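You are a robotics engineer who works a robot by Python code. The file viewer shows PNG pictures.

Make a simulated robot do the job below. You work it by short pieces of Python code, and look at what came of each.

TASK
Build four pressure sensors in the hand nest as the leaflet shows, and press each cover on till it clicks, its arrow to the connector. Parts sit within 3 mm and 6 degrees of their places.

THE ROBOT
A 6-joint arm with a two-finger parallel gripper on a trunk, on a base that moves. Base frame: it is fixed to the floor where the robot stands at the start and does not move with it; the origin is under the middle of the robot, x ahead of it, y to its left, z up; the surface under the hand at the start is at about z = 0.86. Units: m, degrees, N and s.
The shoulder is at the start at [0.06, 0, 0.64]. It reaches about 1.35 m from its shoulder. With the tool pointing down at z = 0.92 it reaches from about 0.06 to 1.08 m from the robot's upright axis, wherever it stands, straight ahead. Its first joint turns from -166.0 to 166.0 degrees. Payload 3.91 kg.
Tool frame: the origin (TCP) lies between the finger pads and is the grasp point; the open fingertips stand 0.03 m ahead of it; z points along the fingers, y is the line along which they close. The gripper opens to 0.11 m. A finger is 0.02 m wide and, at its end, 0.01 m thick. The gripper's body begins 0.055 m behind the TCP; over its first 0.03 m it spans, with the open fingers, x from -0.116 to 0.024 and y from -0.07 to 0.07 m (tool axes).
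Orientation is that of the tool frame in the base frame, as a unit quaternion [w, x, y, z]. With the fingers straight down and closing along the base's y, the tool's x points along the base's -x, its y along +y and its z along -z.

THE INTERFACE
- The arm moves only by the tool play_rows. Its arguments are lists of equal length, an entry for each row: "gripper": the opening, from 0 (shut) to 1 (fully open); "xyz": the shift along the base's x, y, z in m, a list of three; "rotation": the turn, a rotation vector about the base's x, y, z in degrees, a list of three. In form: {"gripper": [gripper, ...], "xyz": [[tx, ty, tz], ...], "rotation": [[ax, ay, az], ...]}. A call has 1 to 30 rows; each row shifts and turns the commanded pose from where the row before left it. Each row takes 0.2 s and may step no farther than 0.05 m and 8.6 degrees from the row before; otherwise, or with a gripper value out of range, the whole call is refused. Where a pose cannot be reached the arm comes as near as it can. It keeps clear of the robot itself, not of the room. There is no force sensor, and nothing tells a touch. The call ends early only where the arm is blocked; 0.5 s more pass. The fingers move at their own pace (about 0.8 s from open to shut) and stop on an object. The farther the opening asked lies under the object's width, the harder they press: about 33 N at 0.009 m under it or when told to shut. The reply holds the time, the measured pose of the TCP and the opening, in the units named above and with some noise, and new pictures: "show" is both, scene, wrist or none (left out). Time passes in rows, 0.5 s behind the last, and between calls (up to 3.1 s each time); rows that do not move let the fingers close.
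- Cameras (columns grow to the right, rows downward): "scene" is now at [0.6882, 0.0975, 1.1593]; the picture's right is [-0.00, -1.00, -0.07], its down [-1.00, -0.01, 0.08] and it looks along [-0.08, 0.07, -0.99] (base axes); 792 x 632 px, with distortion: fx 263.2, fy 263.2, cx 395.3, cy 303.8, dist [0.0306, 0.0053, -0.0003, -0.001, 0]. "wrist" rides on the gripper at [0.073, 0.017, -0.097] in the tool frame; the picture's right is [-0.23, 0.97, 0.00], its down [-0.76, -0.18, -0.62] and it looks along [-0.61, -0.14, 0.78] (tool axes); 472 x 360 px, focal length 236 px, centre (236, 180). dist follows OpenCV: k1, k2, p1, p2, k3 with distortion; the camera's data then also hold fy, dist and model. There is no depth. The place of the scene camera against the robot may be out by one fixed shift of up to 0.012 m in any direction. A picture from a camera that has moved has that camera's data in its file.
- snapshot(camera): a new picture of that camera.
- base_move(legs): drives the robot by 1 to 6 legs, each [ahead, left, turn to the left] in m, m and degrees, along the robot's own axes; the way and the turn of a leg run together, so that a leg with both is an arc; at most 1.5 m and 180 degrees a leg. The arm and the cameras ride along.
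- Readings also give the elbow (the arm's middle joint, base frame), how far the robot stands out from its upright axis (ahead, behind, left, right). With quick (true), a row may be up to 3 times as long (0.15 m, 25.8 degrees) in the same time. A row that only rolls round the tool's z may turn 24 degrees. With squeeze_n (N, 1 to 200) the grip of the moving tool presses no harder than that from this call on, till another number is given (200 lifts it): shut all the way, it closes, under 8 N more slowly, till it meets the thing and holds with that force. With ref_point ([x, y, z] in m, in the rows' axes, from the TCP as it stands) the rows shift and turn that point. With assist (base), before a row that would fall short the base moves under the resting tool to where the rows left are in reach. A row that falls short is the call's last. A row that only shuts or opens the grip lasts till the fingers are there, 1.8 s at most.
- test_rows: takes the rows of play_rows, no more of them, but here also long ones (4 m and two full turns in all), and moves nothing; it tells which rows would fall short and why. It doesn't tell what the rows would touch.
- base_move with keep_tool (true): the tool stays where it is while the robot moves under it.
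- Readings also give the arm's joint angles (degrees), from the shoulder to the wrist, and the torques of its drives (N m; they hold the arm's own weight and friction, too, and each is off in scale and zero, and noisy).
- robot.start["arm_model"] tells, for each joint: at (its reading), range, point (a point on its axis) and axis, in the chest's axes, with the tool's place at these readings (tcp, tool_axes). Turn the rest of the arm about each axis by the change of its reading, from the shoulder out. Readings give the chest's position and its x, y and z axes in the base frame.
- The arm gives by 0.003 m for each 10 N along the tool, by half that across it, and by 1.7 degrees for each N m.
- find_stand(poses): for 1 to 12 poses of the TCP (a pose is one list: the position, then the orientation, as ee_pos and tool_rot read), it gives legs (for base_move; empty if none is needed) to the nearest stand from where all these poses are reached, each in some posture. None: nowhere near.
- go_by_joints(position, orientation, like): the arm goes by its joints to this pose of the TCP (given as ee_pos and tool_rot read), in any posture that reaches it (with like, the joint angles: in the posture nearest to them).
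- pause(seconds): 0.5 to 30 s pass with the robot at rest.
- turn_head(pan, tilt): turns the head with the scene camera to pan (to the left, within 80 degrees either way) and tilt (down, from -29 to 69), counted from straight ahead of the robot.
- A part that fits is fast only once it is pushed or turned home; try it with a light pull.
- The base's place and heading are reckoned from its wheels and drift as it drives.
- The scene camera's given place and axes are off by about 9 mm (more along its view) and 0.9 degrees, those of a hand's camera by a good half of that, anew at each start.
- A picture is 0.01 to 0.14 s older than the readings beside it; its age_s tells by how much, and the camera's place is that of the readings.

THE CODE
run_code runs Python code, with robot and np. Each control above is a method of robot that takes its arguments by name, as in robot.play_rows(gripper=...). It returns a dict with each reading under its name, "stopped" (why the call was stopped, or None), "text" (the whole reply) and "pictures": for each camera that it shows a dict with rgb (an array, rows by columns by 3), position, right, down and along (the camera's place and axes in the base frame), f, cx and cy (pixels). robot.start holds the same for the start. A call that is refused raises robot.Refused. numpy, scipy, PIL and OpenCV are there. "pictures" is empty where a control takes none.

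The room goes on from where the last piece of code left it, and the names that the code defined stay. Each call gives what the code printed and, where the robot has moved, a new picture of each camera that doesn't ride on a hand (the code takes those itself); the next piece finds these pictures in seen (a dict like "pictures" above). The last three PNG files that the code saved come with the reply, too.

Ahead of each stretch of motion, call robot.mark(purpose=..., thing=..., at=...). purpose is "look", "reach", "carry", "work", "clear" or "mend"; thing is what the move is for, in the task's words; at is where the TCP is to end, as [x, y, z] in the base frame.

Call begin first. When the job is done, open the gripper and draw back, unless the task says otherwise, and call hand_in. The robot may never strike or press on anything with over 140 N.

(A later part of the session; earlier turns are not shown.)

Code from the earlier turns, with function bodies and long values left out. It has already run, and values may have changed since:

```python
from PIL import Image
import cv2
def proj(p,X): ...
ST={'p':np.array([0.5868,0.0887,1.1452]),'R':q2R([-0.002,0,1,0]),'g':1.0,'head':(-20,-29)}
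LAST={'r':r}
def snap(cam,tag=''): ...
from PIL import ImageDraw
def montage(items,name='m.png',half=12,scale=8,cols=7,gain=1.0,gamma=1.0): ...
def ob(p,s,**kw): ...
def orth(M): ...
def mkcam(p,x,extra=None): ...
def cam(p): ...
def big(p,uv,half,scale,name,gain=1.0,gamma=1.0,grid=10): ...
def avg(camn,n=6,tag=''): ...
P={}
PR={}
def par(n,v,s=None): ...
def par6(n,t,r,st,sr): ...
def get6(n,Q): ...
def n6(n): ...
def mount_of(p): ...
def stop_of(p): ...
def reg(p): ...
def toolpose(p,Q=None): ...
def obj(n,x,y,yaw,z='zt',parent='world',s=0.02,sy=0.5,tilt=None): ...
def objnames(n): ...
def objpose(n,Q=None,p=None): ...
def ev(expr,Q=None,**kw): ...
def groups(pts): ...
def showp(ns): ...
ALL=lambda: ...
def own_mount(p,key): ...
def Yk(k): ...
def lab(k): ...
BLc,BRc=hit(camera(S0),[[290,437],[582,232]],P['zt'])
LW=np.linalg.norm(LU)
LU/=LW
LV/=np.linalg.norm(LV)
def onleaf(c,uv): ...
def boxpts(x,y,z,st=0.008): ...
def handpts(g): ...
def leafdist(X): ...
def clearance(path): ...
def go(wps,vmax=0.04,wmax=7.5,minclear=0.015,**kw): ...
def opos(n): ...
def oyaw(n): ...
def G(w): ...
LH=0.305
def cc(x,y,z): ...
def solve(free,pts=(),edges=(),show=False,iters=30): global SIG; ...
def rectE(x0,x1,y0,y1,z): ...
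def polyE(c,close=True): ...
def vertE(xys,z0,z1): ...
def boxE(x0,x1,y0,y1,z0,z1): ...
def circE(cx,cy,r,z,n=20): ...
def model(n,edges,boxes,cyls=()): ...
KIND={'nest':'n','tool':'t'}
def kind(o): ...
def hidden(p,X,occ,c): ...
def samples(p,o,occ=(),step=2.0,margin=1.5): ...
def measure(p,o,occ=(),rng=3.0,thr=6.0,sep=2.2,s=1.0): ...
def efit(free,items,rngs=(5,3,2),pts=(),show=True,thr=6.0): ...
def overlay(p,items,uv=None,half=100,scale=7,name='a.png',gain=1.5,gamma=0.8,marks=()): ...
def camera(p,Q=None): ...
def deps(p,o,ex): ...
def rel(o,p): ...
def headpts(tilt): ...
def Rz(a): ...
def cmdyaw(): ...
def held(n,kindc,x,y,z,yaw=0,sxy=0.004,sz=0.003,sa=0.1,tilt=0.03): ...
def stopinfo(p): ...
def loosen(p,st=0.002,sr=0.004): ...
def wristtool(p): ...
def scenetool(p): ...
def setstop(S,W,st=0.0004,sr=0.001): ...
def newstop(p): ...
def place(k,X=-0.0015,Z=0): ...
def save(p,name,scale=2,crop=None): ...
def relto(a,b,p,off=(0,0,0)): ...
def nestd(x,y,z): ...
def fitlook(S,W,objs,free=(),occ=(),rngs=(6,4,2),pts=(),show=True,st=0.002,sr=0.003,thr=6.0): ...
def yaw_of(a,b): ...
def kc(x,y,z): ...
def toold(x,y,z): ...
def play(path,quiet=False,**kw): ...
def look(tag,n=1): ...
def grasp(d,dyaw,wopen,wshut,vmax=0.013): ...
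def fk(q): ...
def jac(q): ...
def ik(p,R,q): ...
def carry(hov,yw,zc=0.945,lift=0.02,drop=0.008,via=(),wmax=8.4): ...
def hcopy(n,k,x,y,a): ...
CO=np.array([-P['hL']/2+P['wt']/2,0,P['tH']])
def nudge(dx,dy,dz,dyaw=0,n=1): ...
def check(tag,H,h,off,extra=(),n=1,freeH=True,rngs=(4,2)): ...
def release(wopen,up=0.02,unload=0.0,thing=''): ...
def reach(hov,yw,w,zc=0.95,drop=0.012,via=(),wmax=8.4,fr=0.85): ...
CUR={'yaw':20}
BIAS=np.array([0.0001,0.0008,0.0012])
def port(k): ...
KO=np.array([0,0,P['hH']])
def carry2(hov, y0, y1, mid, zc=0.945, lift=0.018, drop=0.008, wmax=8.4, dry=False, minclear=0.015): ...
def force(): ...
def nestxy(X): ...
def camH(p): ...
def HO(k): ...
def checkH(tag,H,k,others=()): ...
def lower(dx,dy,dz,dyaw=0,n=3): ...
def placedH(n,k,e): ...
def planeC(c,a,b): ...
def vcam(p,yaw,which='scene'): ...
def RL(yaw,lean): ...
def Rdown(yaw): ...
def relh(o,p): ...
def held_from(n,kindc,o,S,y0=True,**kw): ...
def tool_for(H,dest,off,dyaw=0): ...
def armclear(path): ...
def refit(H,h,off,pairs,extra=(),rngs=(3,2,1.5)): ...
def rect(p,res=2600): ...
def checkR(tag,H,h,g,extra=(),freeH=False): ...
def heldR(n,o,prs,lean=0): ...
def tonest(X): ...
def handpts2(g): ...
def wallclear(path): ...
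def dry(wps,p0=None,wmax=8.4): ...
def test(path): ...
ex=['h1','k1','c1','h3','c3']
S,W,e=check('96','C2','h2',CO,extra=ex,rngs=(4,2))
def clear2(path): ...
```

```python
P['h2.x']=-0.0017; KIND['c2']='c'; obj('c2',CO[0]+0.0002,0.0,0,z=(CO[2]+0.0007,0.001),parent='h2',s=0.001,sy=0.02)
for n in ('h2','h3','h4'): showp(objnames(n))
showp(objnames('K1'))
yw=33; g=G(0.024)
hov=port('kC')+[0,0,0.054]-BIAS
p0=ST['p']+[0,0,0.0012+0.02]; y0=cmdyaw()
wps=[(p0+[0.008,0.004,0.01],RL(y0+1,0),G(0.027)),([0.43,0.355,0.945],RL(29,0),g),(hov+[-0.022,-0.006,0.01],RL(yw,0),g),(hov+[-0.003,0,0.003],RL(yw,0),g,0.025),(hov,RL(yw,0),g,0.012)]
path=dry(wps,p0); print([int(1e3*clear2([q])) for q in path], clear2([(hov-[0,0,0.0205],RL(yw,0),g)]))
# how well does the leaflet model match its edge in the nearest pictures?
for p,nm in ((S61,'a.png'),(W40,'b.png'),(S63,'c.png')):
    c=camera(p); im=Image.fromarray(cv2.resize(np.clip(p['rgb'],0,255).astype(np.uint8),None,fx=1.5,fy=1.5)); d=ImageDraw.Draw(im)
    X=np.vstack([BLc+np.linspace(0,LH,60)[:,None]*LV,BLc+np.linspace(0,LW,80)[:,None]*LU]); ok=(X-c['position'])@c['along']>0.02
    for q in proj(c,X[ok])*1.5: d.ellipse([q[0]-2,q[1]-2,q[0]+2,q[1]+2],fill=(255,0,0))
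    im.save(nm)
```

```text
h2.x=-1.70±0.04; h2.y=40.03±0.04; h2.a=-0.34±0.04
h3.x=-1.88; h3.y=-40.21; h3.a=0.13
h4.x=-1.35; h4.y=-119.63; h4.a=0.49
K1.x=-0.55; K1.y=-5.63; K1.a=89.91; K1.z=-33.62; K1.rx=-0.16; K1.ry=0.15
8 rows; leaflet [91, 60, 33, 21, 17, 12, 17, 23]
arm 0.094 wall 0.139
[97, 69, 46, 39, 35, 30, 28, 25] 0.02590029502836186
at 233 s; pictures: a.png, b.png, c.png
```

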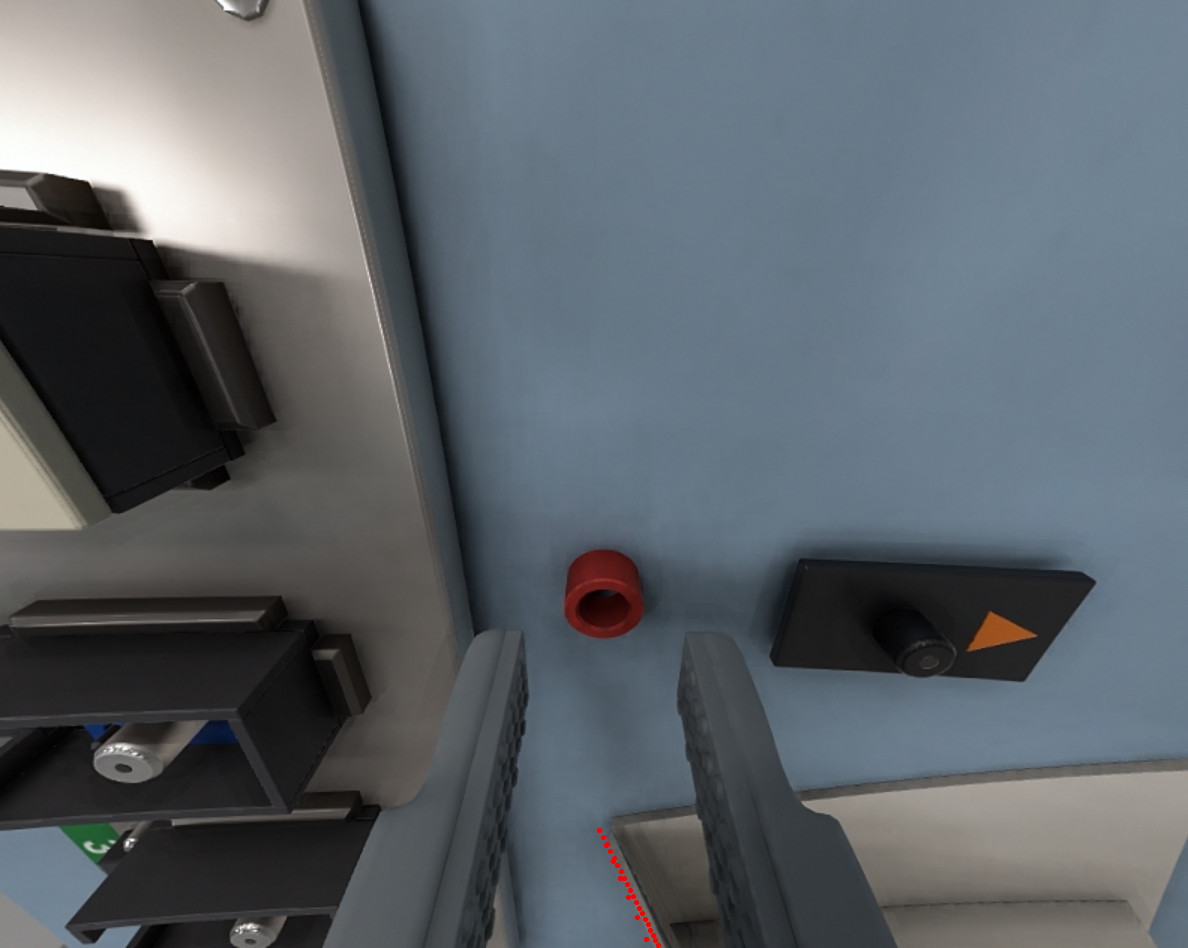

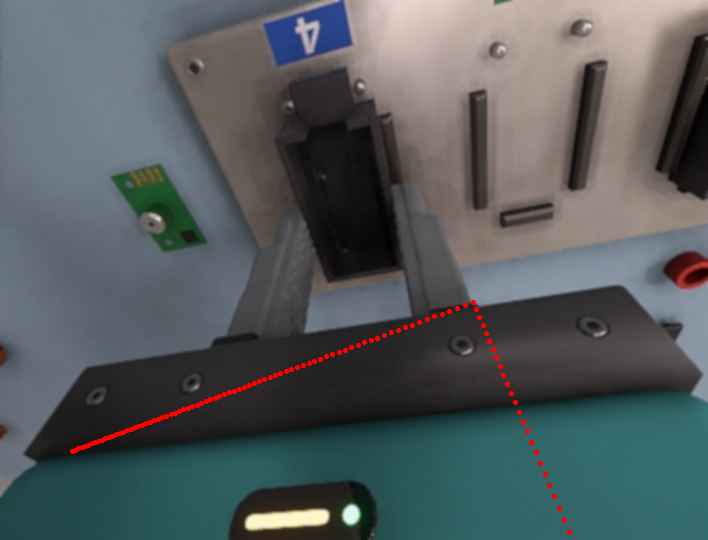

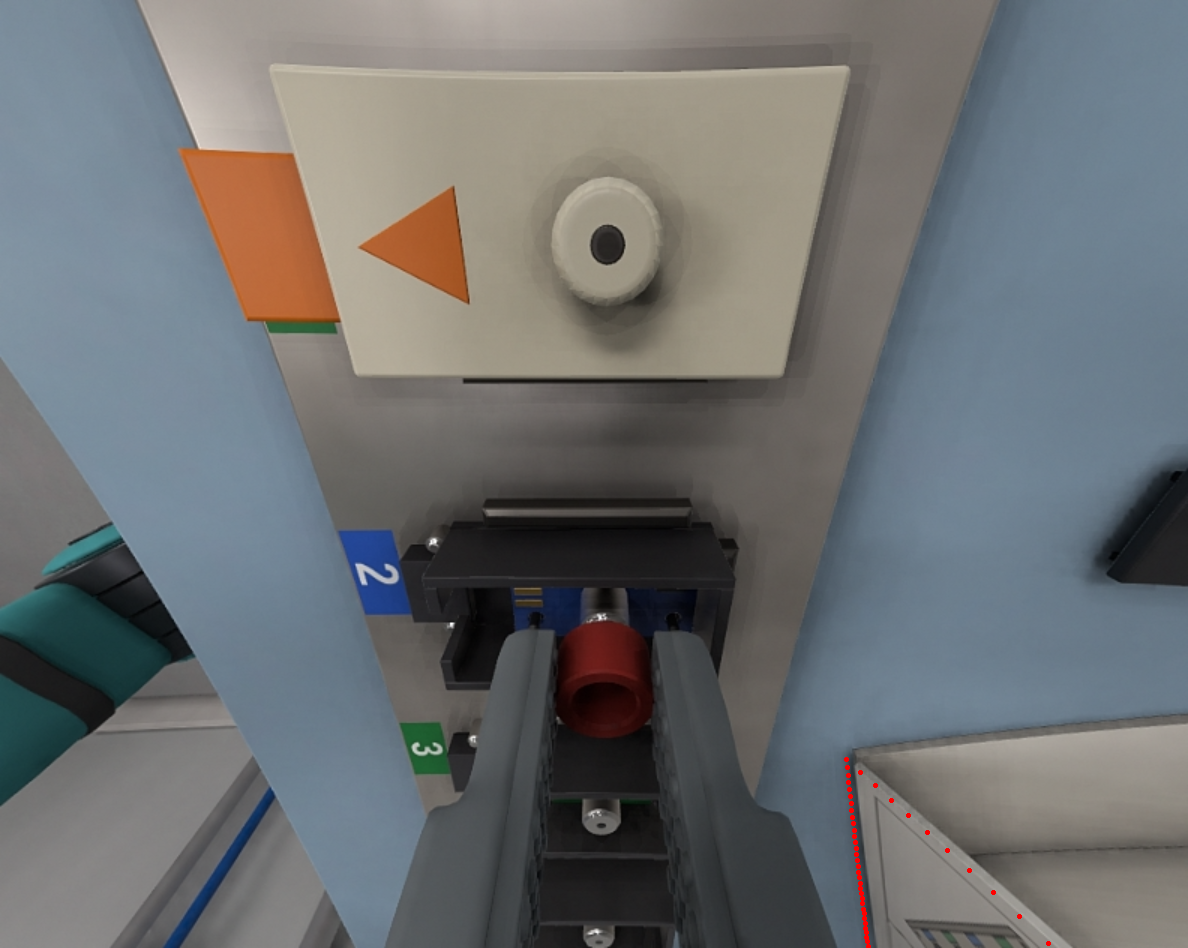

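```python
wps=[(p0+[0.008,0.004,0.012],RL(y0+1,0),G(0.027)),([0.425,0.36,0.947],RL(30,0),g),(hov+[-0.024,-0.002,0.01],RL(yw,0),g),(hov+[-0.003,0,0.003],RL(yw,0),g,0.025),(hov,RL(yw,0),g,0.012)]
path=dry(wps,p0); assert clear2(path)>0.02
release(0.027,up=0.02,unload=0.0015,thing='connector in housing 2')
robot.mark(purpose="reach",thing="black cover for place 2",at=[hov[0],hov[1],port('kC')[2]+0.0335])
r=go(wps,wmax=8.4,minclear=0.01); CUR['yaw']=yw
S,W=look('97')
fitlook(S,W,['kC'],['kC'],['kC'],rngs=(8,5,3,2))
def relport(k,S):
    t0,R0=objpose('tool',P,S); y=np.degrees(np.arctan2(R0[1,0],R0[0,0])); t,R=objpose(k,P,S)
    return np.round(Rz(-y).apply(t+R@np.array([P['vp'],0,0])-t0)*1000,2)
print(relh('kC',S),relport('kC',S))
overlay(S,['kC'],half=120,scale=4,name='a.png'); overlay(W,['kC'],half=80,scale=6,name='b.png')
```

```text
8 rows; leaflet [93, 62, 37, 29, 24, 16, 18, 23]
arm 0.094 wall 0.139
rows 8 leaflet clearance 0.017
t 236.3 ee [0.5307, 0.3904, 0.9199] err mm [-0.4  1.6  2.8] rot err [ 0.03 -0.11 -0.23] w 0.0241 stopped None
  j [-39.6, 2.2, 0.0, 103.5, 0.0, 74.0, 6.9] tq [-0.19, -26.49, -0.85, -17.11, 0.15, -0.09, -0.04]
   S97 kC edges 215 rms 0.63 med 0.33
   W97 kC edges 78 rms 0.64 med 0.42
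true-read mm [ 1.65  0.01 -0.86] true-cmd mm [1.22 1.62 1.98] rot-cmd [-0.04 -0.31 -0.29]
(array([  4.2 ,  -1.01, -54.78]), np.float64(165.53)) [ -1.12   0.37 -54.78]
at 236 s; pictures: scene, a.png, b.png
```

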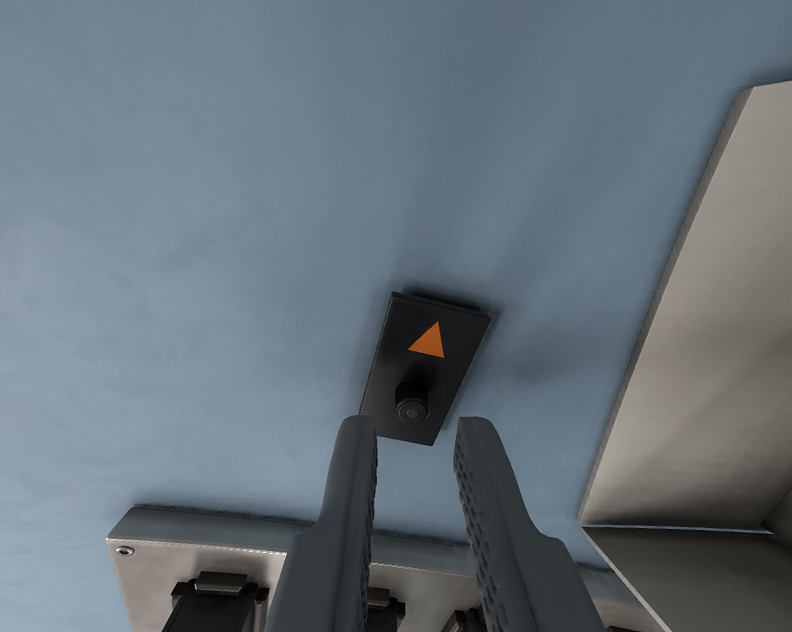

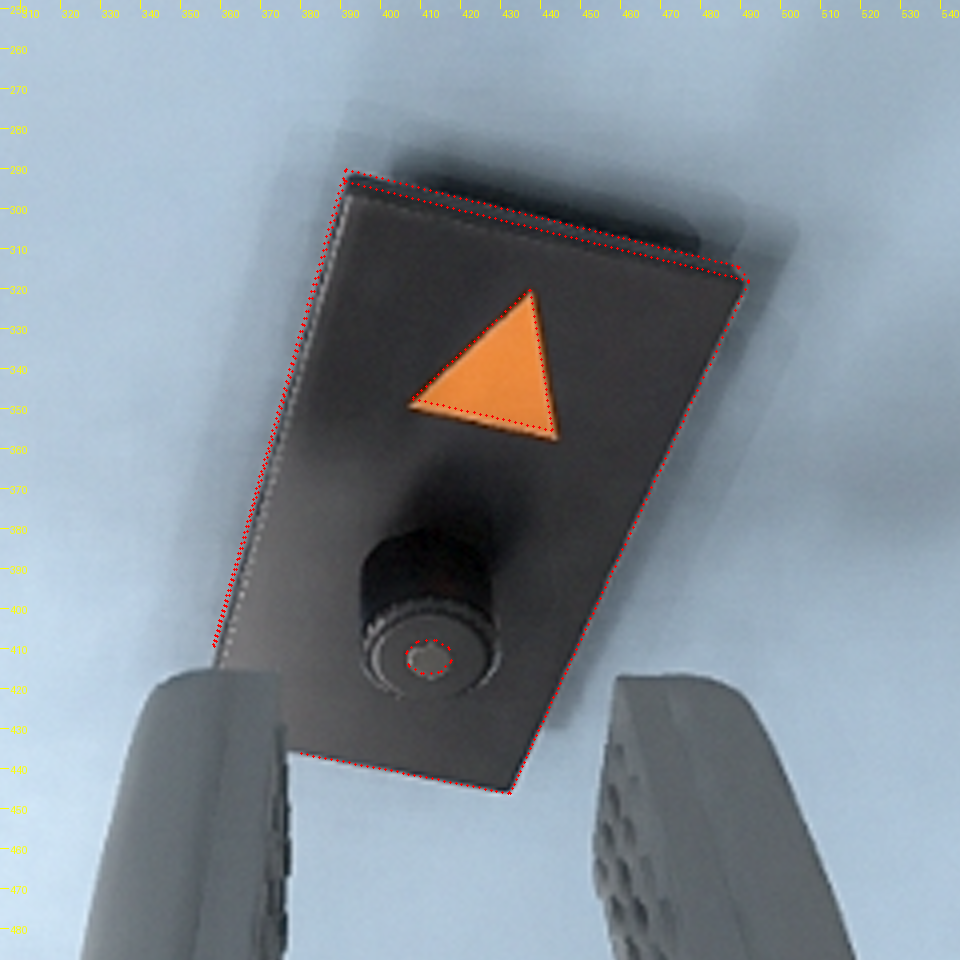

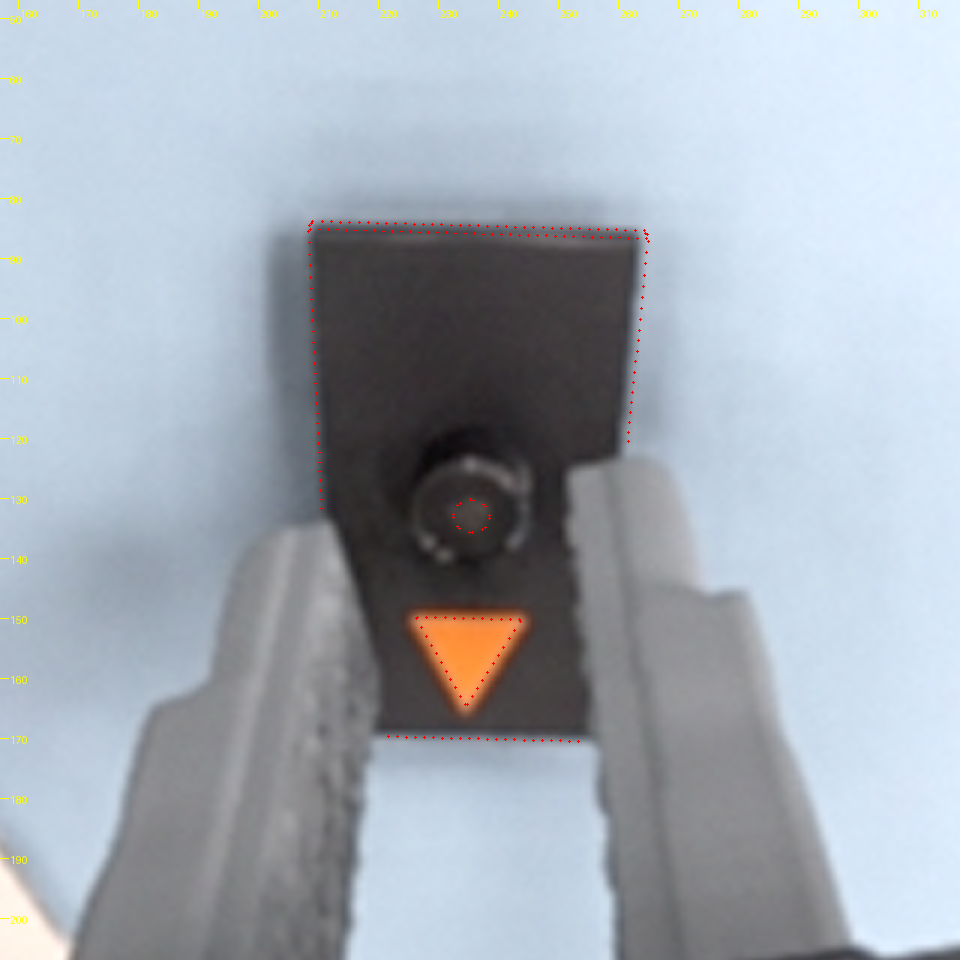

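```python
d=relport('kC',S)
r=grasp((d[0]*0.6,d[1]*0.5,d[2]+33.9),0,0.021,0.0)
assert 0.010<r['width']<0.0135
S,W=look('98')
held_from('K2','k','kC',S)
fitlook(S,W,['K2'],['K2'],['K2'],rngs=(6,4,2)); showp(objnames('K2'))
CREAM={k:P[k] for k in ('vL','vW','vT','a0','a1','aw','vH','vd')}; print({k:PR[k] for k in CREAM})
overlay(S,['K2'],half=130,scale=4,name='a.png'); overlay(W,['K2'],half=80,scale=6,name='b.png')
```

```text
t 237.8 ee [0.5304, 0.3895, 0.8977] err mm [-0.1  0.9  1.5] rot err [ 0.    0.   -0.23] w 0.0113 stopped None
  j [-39.7, 2.6, 0.0, 105.3, -0.1, 71.9, 7.1] tq [-0.92, -26.92, -0.69, -17.1, 0.19, -0.25, 0.01]
   S98 K2 edges 183 rms 0.52 med 0.27
   W98 K2 edges 49 rms 0.74 med 0.63
true-read mm [ 0.78  0.56 -0.04] true-cmd mm [0.71 1.48 1.48] rot-cmd [-0.02  0.02 -0.33]
K2.x=5.18±0.13; K2.y=-1.38±0.07; K2.a=165.32±0.16; K2.z=-33.54±0.15; K2.rx=-1.86±0.30; K2.ry=-0.75±0.15
{'vL': (0.0665, 0.005), 'vW': (0.0356, 0.005), 'vT': (0.003, 0.005), 'a0': (-0.028, 0.005), 'a1': (-0.014, 0.005), 'aw': (0.006, 0.005), 'vH': (0.014, 0.005), 'vd': (0.0018, 0.005)}
at 238 s; pictures: scene, a.png, b.png
```

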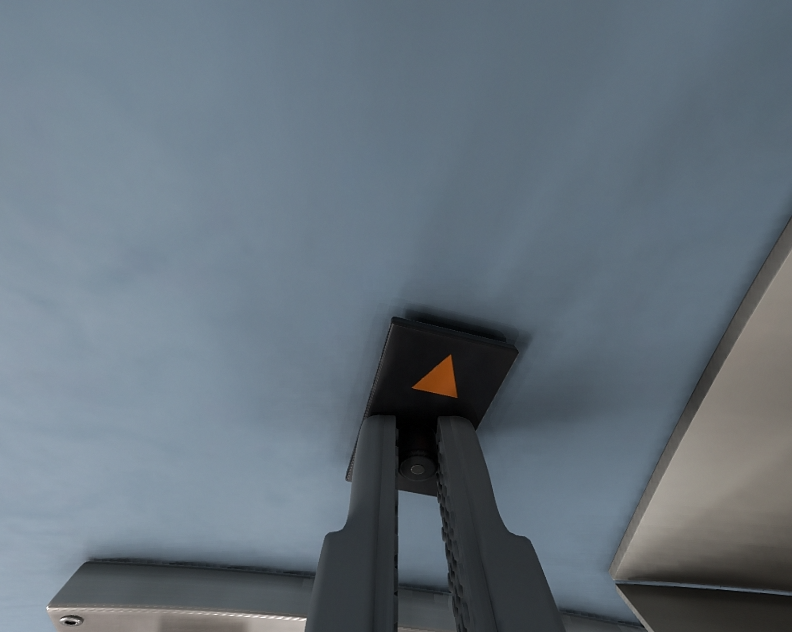

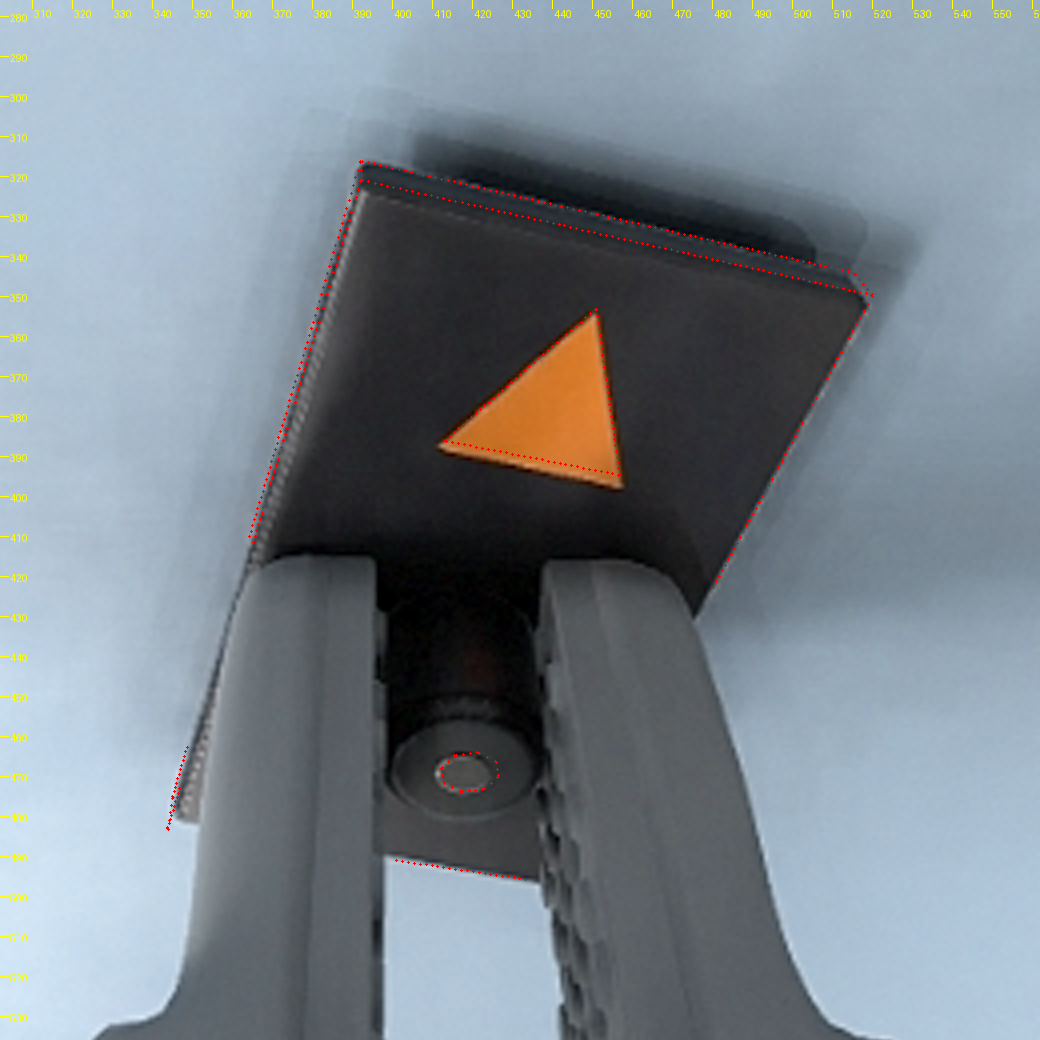

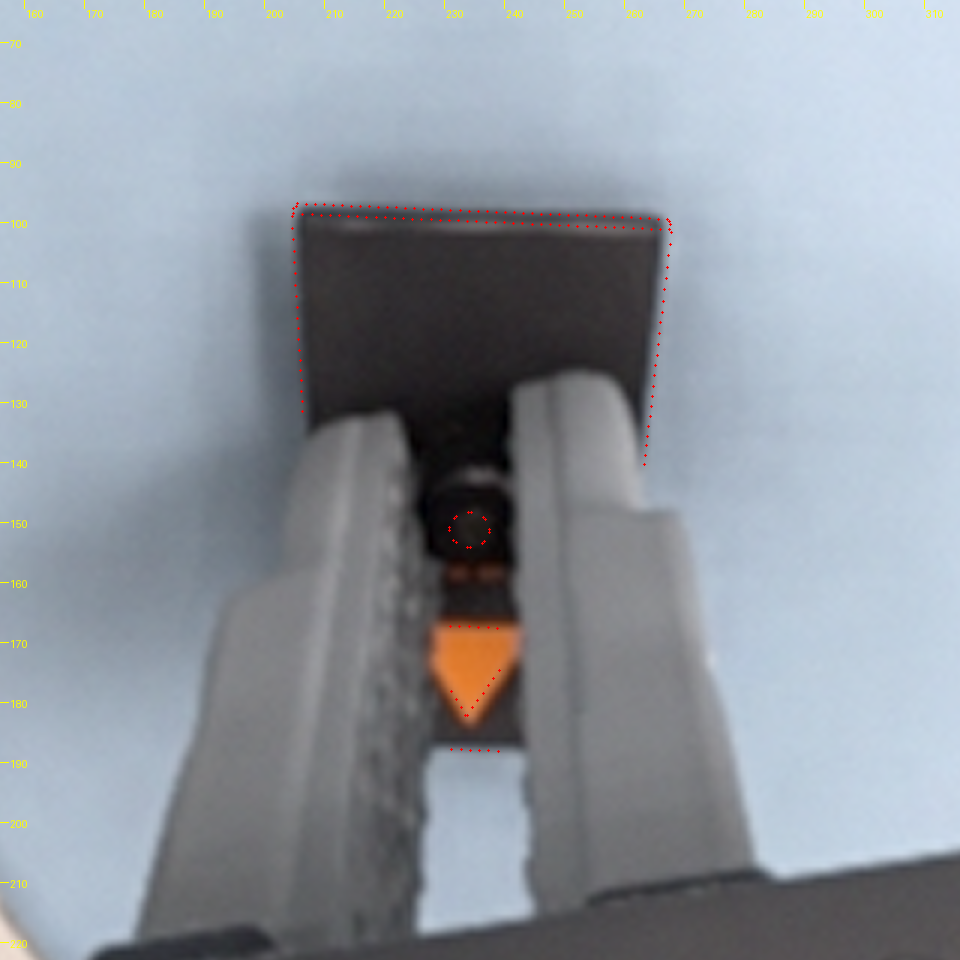

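```python
its=[(S51,'kC',['kC']),(W51,'kC',['kC']),(S51,'kD',['kD']),(W51,'kD',['kD']),(S52,'kD',['kD']),(S61,'kC',['kC']),(W61,'kC',['kC']),(S97,'kC',['kC']),(W97,'kC',['kC']),(S98,'K2',['K2']),(W98,'K2',['K2']),(S51,'bA',['bA']),(W51,'bA',['bA'])]
fr=['vL','vW','a0','a1','aw','vd','vT']+objnames('kC')+objnames('kD')+objnames('K2')
sks=[n for p in (S51,S52,S61,S97) for n in n6(p['sk'])]
keepPR={n:PR[n] for n in sks}
for n in sks: PR[n]=(P[n],0.0007 if '.t' in n else 0.002)
PR['vT']=(0.0028,0.0002); P['vW']=0.0356; P['vL']=0.0664; P['K2.rx']=0; P['K2.ry']=0
efit(fr+sks,its,rngs=(4,3,2)); PR.update(keepPR); showp(fr)
BLACK={k:P[k] for k in CREAM}
overlay(S98,['K2'],half=130,scale=4,name='a.png'); overlay(W98,['K2'],half=80,scale=6,name='b.png'); overlay(S97,['kC'],half=100,scale=5,name='c.png')
```

```text
S51 kC edges 489 rms 0.72 med 0.35
   W51 kC edges 108 rms 0.47 med 0.27
   S51 kD edges 272 rms 0.73 med 0.40
   W51 kD edges 242 rms 0.38 med 0.23
   S52 kD edges 374 rms 0.85 med 0.70
   S61 kC edges 313 rms 0.53 med 0.13
   W61 kC edges 103 rms 0.48 med 0.37
   S97 kC edges 233 rms 0.58 med 0.19
   W97 kC edges 78 rms 0.40 med 0.39
   S98 K2 edges 212 rms 0.52 med 0.18
   W98 K2 edges 47 rms 0.78 med 0.51
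   S51 bA edges 116 rms 0.18 med 0.13
   W51 bA edges 72 rms 0.56 med 0.32
vL=66.25±0.08; vW=35.15±0.06; a0=-27.95±0.15; a1=-13.71±0.06; aw=7.09±0.08; vd=2.07±0.10; vT=3.41±0.04; kC.x=536.50±0.11; kC.y=391.91±0.14; kC.a=-161.50±0.08; kD.x=702.95±0.13; kD.y=470.48±0.16; kD.a=140.10±0.13; K2.x=5.80±0.14; K2.y=-1.17±0.07; K2.a=165.69±0.14; K2.z=-33.35±0.14; K2.rx=-1.18±0.29; K2.ry=0.14±0.15
at 238 s; pictures: a.png, b.png, c.png
```

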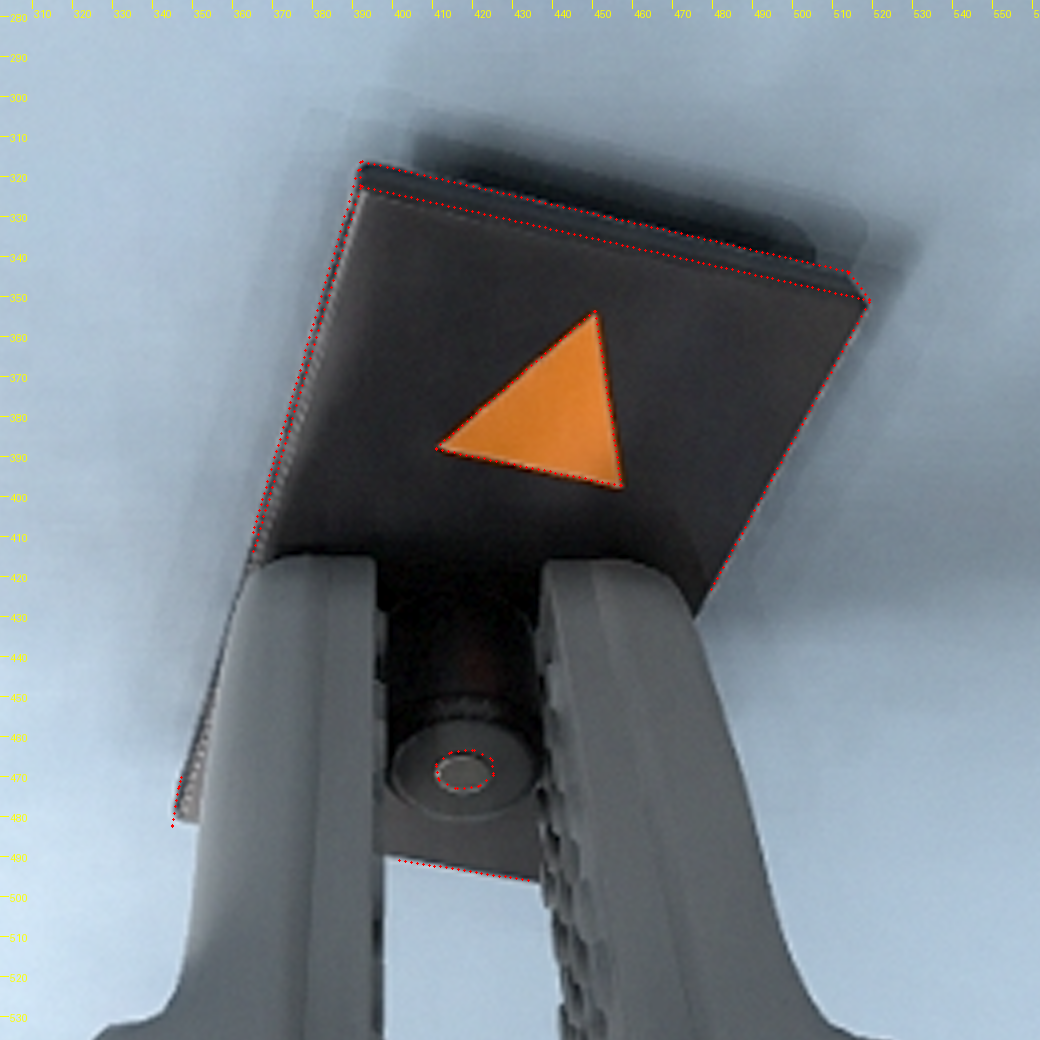

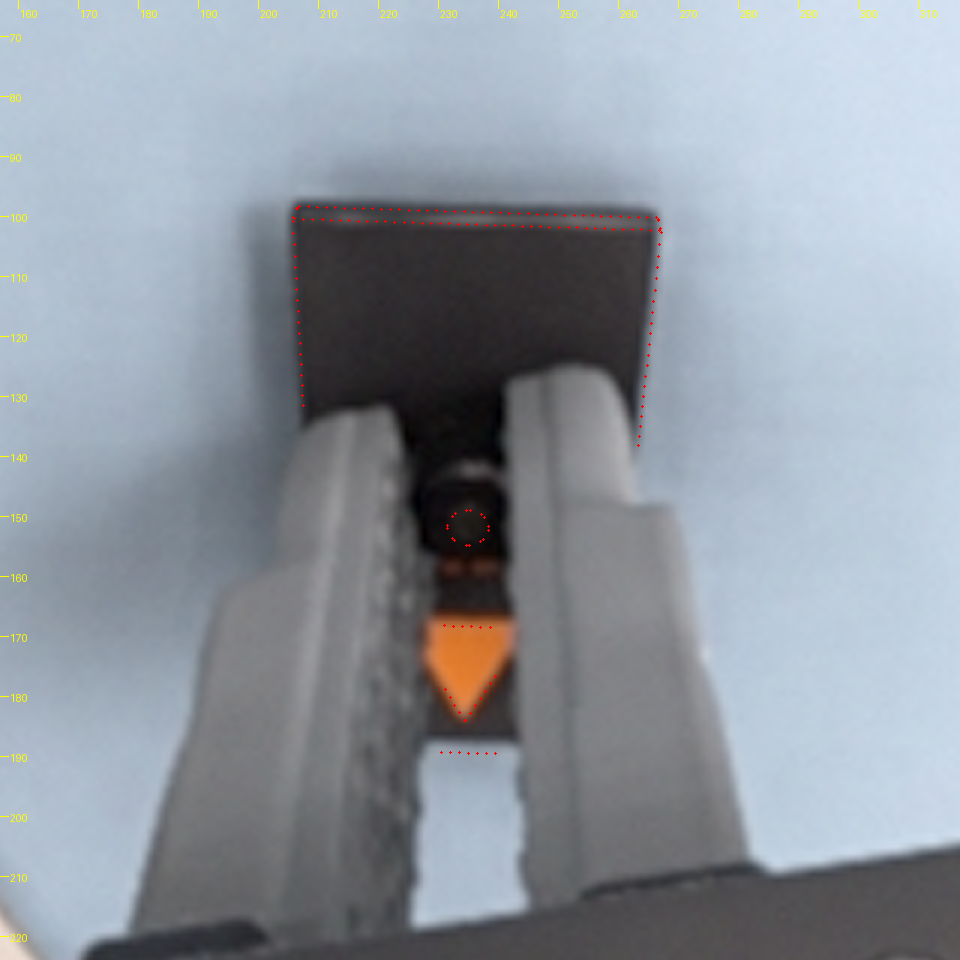

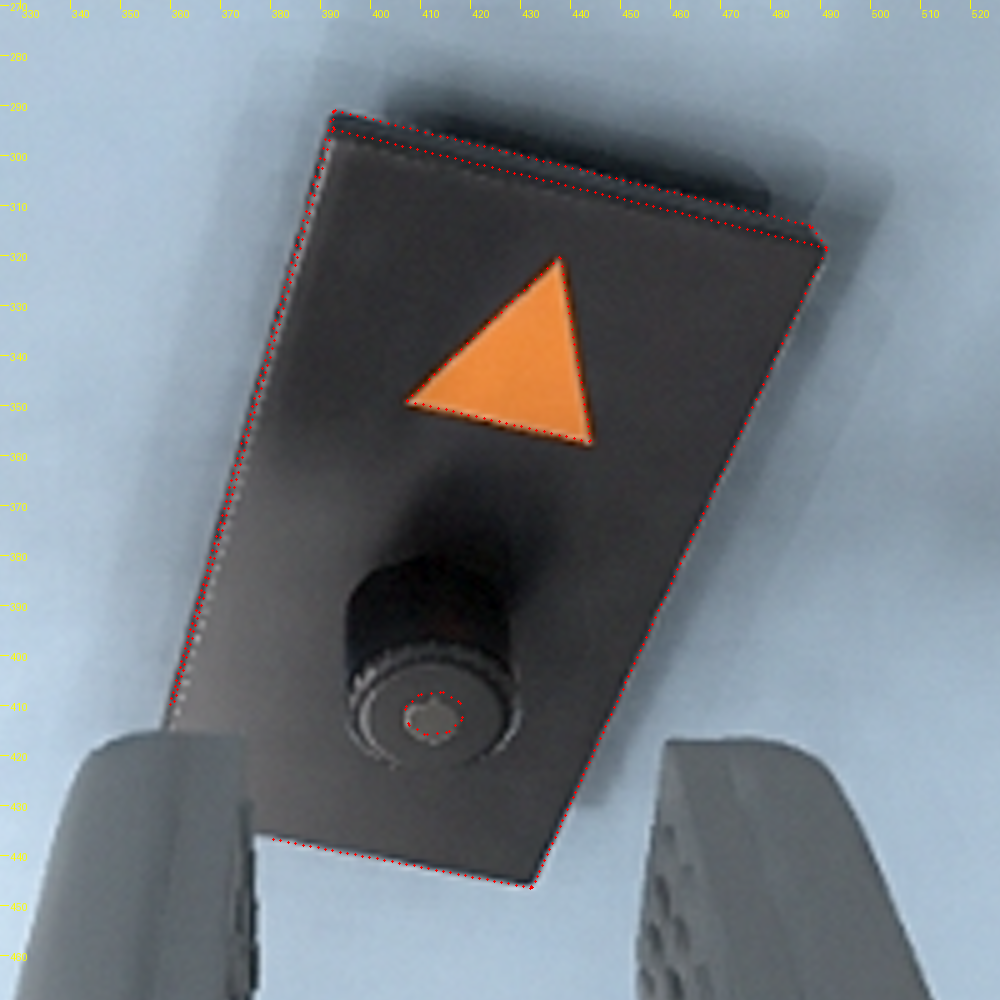

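```python
P['vT']=0.003
for k,v in (('vL',0.0664),('vW',0.0355)): PR[k]=(v,0.0005)
def fitK(H,pairs,dims=('vL','vW','a0','a1','aw','vH'),rngs=(3,2,1.5),wt=2):
    its=[(p,H,[H]) for pr in pairs for p in (pr[0],)+(pr[1],)*wt]
    efit(objnames(H)+list(dims),its,rngs=rngs,show=True); showp(objnames(H)+list(dims))
P['K2.x']=0.0054; P['K2.z']=-0.0336
fitK('K2',[(S98,W98)])
overlay(S98,['K2'],half=130,scale=4,name='a.png'); overlay(W98,['K2'],half=60,scale=8,name='b.png')
pos,yaw=tool_for('K2','h2',KO); yaw%=360; print(pos,yaw)
hov=pos+[0,0,0.009]-BIAS; y0=cmdyaw(); p0=ST['p']; g=ST['g']
wps=[(p0+[-0.002,0.002,0.016],ST['R'],g,0.02),(p0+[-0.022,0.008,0.04],Rdown(y0+8),g),([0.46,0.395,0.955],Rdown(80),g),([0.42,0.37,0.957],Rdown(135),g),([hov[0]+0.012,hov[1]+0.01,0.953],Rdown(yaw-14),g),(hov+[0,0,0.008],Rdown(yaw),g,0.02),(hov,Rdown(yaw),g,0.008)]
path=dry(wps); print([int(1e3*clear2([q])) for q in path]); test(path)
```

```text
S98 K2 edges 198 rms 0.35 med 0.14
   W98 K2 edges 48 rms 0.44 med 0.19
   W98 K2 edges 48 rms 0.44 med 0.19
K2.x=5.45±0.20; K2.y=-1.39±0.07; K2.a=165.58±0.16; K2.z=-33.54±0.17; K2.rx=-0.47±0.35; K2.ry=-0.16±0.28; vL=66.59±0.38; vW=35.27±0.17; a0=-27.69±0.29; a1=-13.38±0.18; aw=7.12±0.12; vH=13.68±0.15
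[0.37062974 0.31971046 0.92862299] 214.23015200367442
25 rows; leaflet [27, 28, 39, 47, 56, 63, 70, 74, 79, 85, 81, 76, 71, 68, 67, 68, 71, 74, 75, 73, 73, 77, 84, 87, 86]
arm 0.094 wall 0.140
[27, 41, 47, 51, 56, 63, 70, 74, 79, 85, 81, 76, 71, 68, 67, 68, 71, 74, 75, 73, 73, 77, 84, 87, 86]
every row is in reach
at 238 s; pictures: scene, a.png, b.png
```

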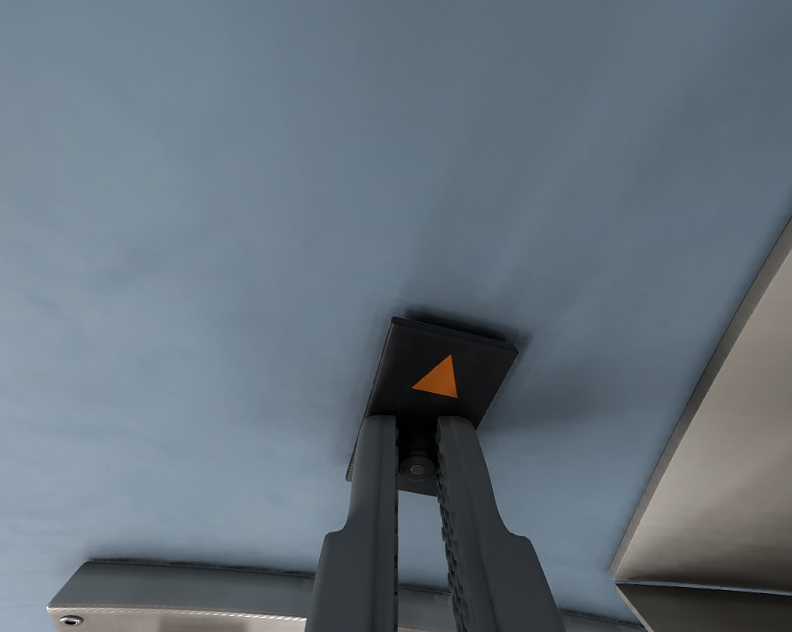

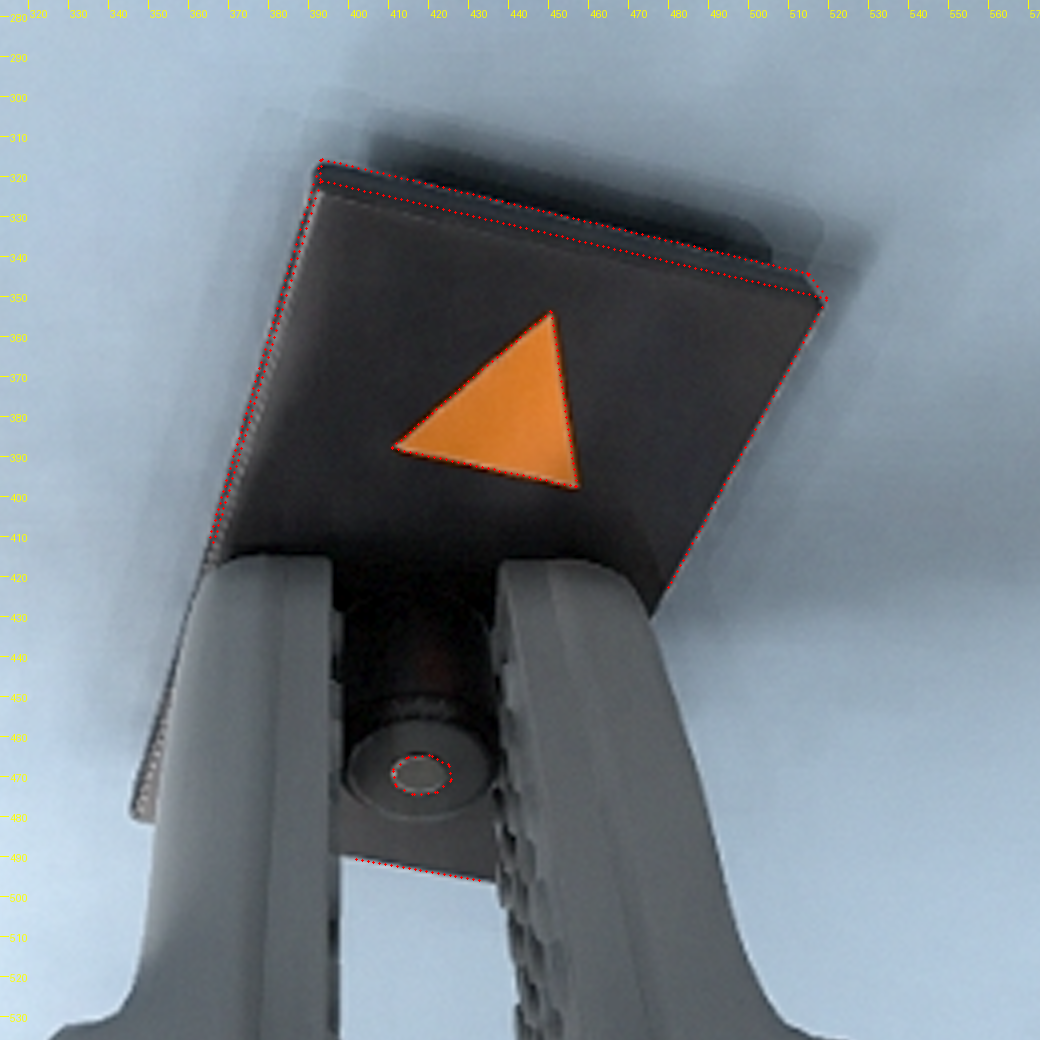

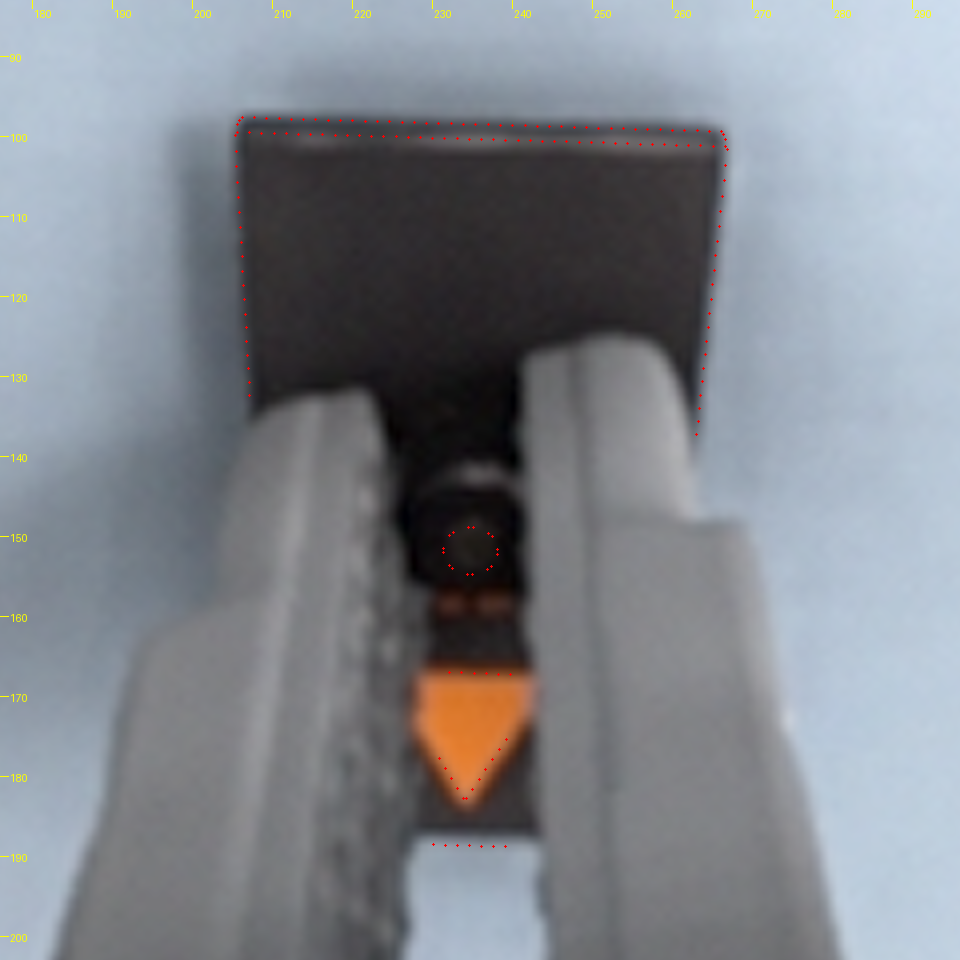

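```python
robot.mark(purpose="carry",thing="black cover onto housing 2",at=list(pos))
r=go(wps,wmax=8.4,minclear=0.02); CUR['yaw']=yaw
ex=['h1','k1','c1','h3','c3','c2']
S,W,e=check('99','K2','h2',KO,extra=ex,freeH=False,rngs=(5,3,2))
overlay(S,['K2',('h2',['K2','c2'])],uv=np.array([410,400]),half=130,scale=4,name='a.png'); overlay(W,['K2',('h2',['K2','c2'])],uv=np.array([236,135]),half=70,scale=7,name='b.png')
```

```text
rows 25 leaflet clearance 0.028
t 243.4 ee [0.3695, 0.3194, 0.9387] err mm [-1.   0.5  2.3] rot err [-0.24  0.4  -0.15] w 0.0113 stopped None
  j [-46.0, -13.9, 0.0, 117.3, 0.1, 77.0, -168.0] tq [-0.14, -8.32, -1.01, -16.88, 0.23, 0.04, -0.06]
true-read mm [ 0.48  0.59 -0.6 ] true-cmd mm [-0.55  1.08  1.68] rot-cmd [-0.15  0.19 -0.25]
K2.x=5.45; K2.y=-1.39; K2.a=165.58; K2.z=-33.54; K2.rx=-0.47; K2.ry=-0.16; h2.x=-1.68±0.06; h2.y=40.25±0.08; h2.a=0.18±0.15
REL (array([-0.67,  0.25,  9.5 ]), array([-0.55,  0.07, -0.77]))
at 243 s; pictures: scene, a.png, b.png
```

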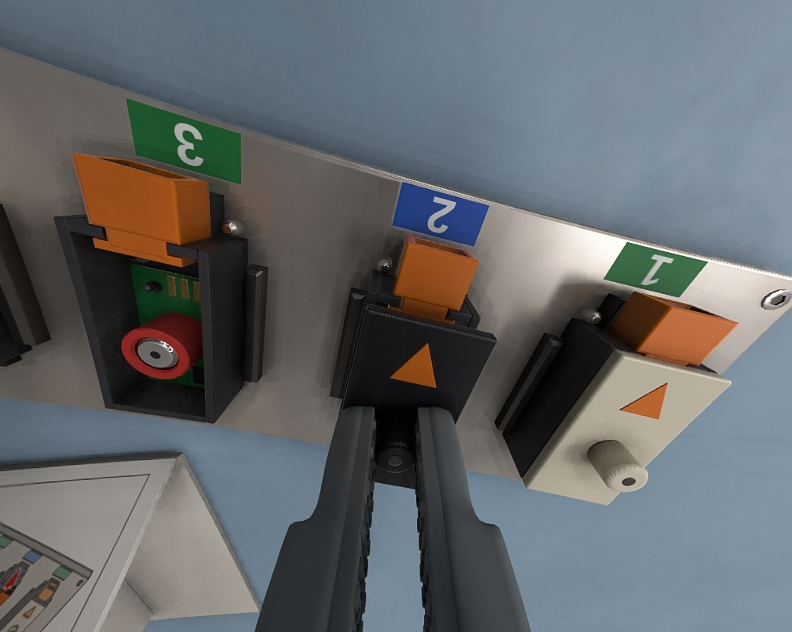

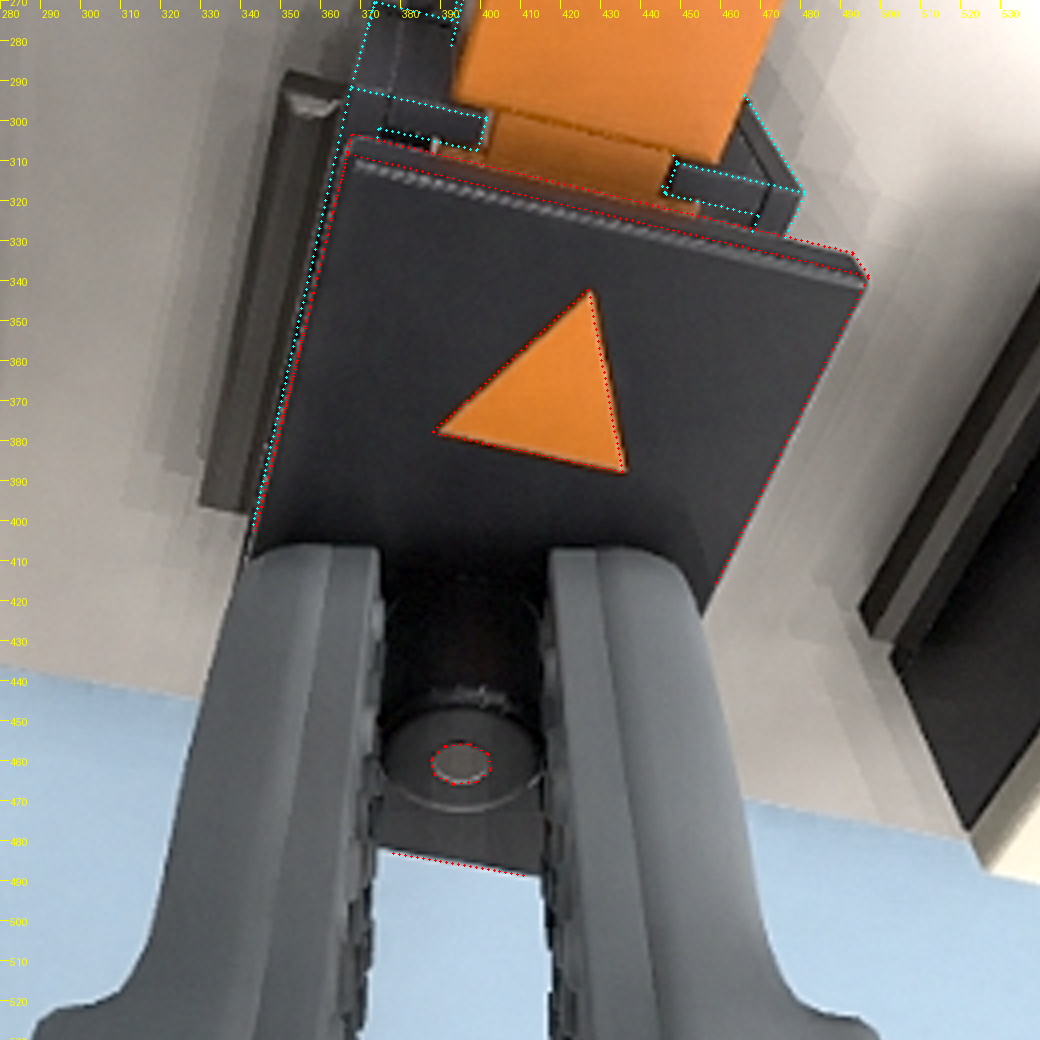

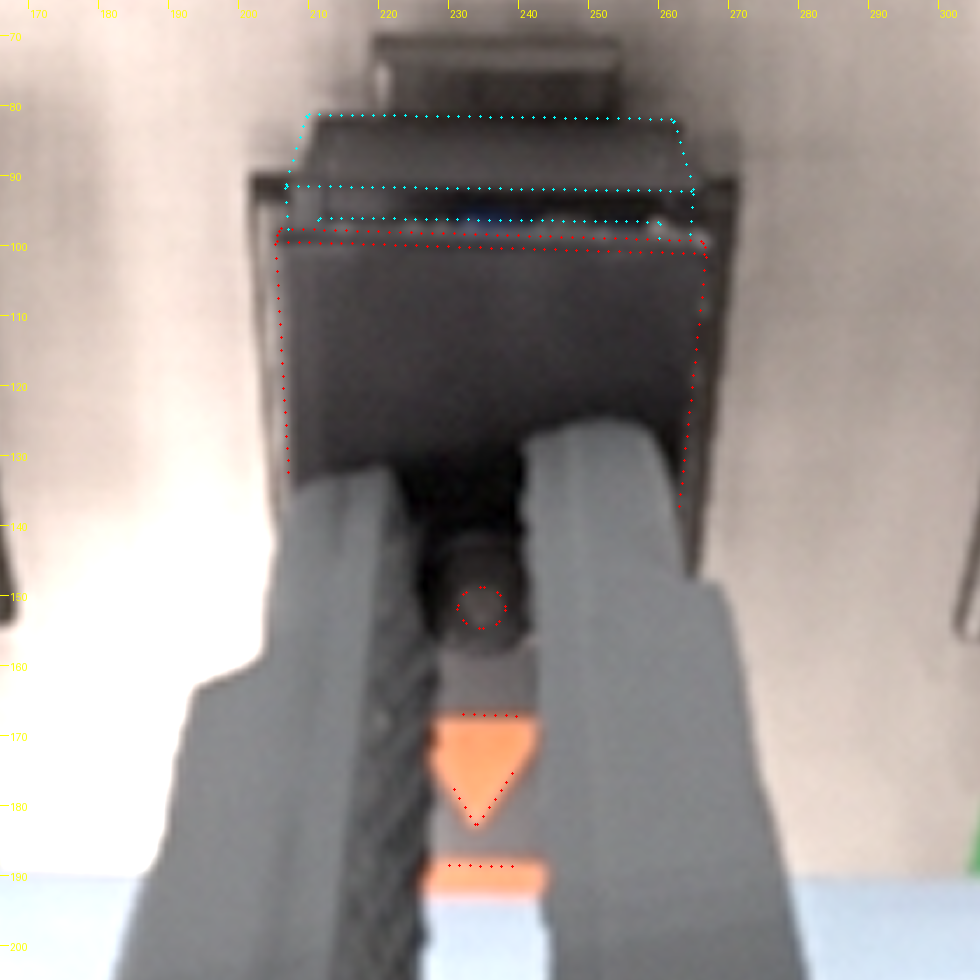

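```python
r=lower(0.55,-0.3,-3.4,0.5,n=2)
for k,v,s in (('h2.x',-0.00168,0.0003),('h2.y',0.04005,0.00015),('h2.a',np.radians(-0.3),0.003)): PR[k]=(v,s)
S,W,e=check('100','K2','h2',KO,extra=ex,freeH=False,rngs=(3,2))
overlay(S,['K2',('h2',['K2','c2'])],uv=np.array([420,360]),half=90,scale=6,name='a.png',gain=2.2); overlay(W,['K2',('h2',['K2','c2'])],uv=np.array([236,110]),half=45,scale=10,name='b.png',gain=2.0)
```

```text
t 244.4 ee [0.371, 0.32, 0.936] err mm [-0.1  1.2  3. ] rot err [-0.25  0.4  -0.29] w 0.0113 stopped None
  j [-45.8, -13.8, 0.0, 117.6, 0.1, 76.7, -168.6] tq [-1.45, -8.89, -1.06, -17.54, 0.1, -0.01, 0.01]
true-read mm [-0.1  -0.4  -1.36] true-cmd mm [-0.25  0.78  1.62] rot-cmd [-0.22  0.23 -0.27]
K2.x=5.45; K2.y=-1.39; K2.a=165.58; K2.z=-33.54; K2.rx=-0.47; K2.ry=-0.16; h2.x=-1.69±0.05; h2.y=39.97±0.05; h2.a=-0.19±0.09
REL (array([ 0.03, -0.24,  6.05]), array([-0.6 ,  0.13,  0.08]))
at 244 s; pictures: scene, a.png, b.png
```

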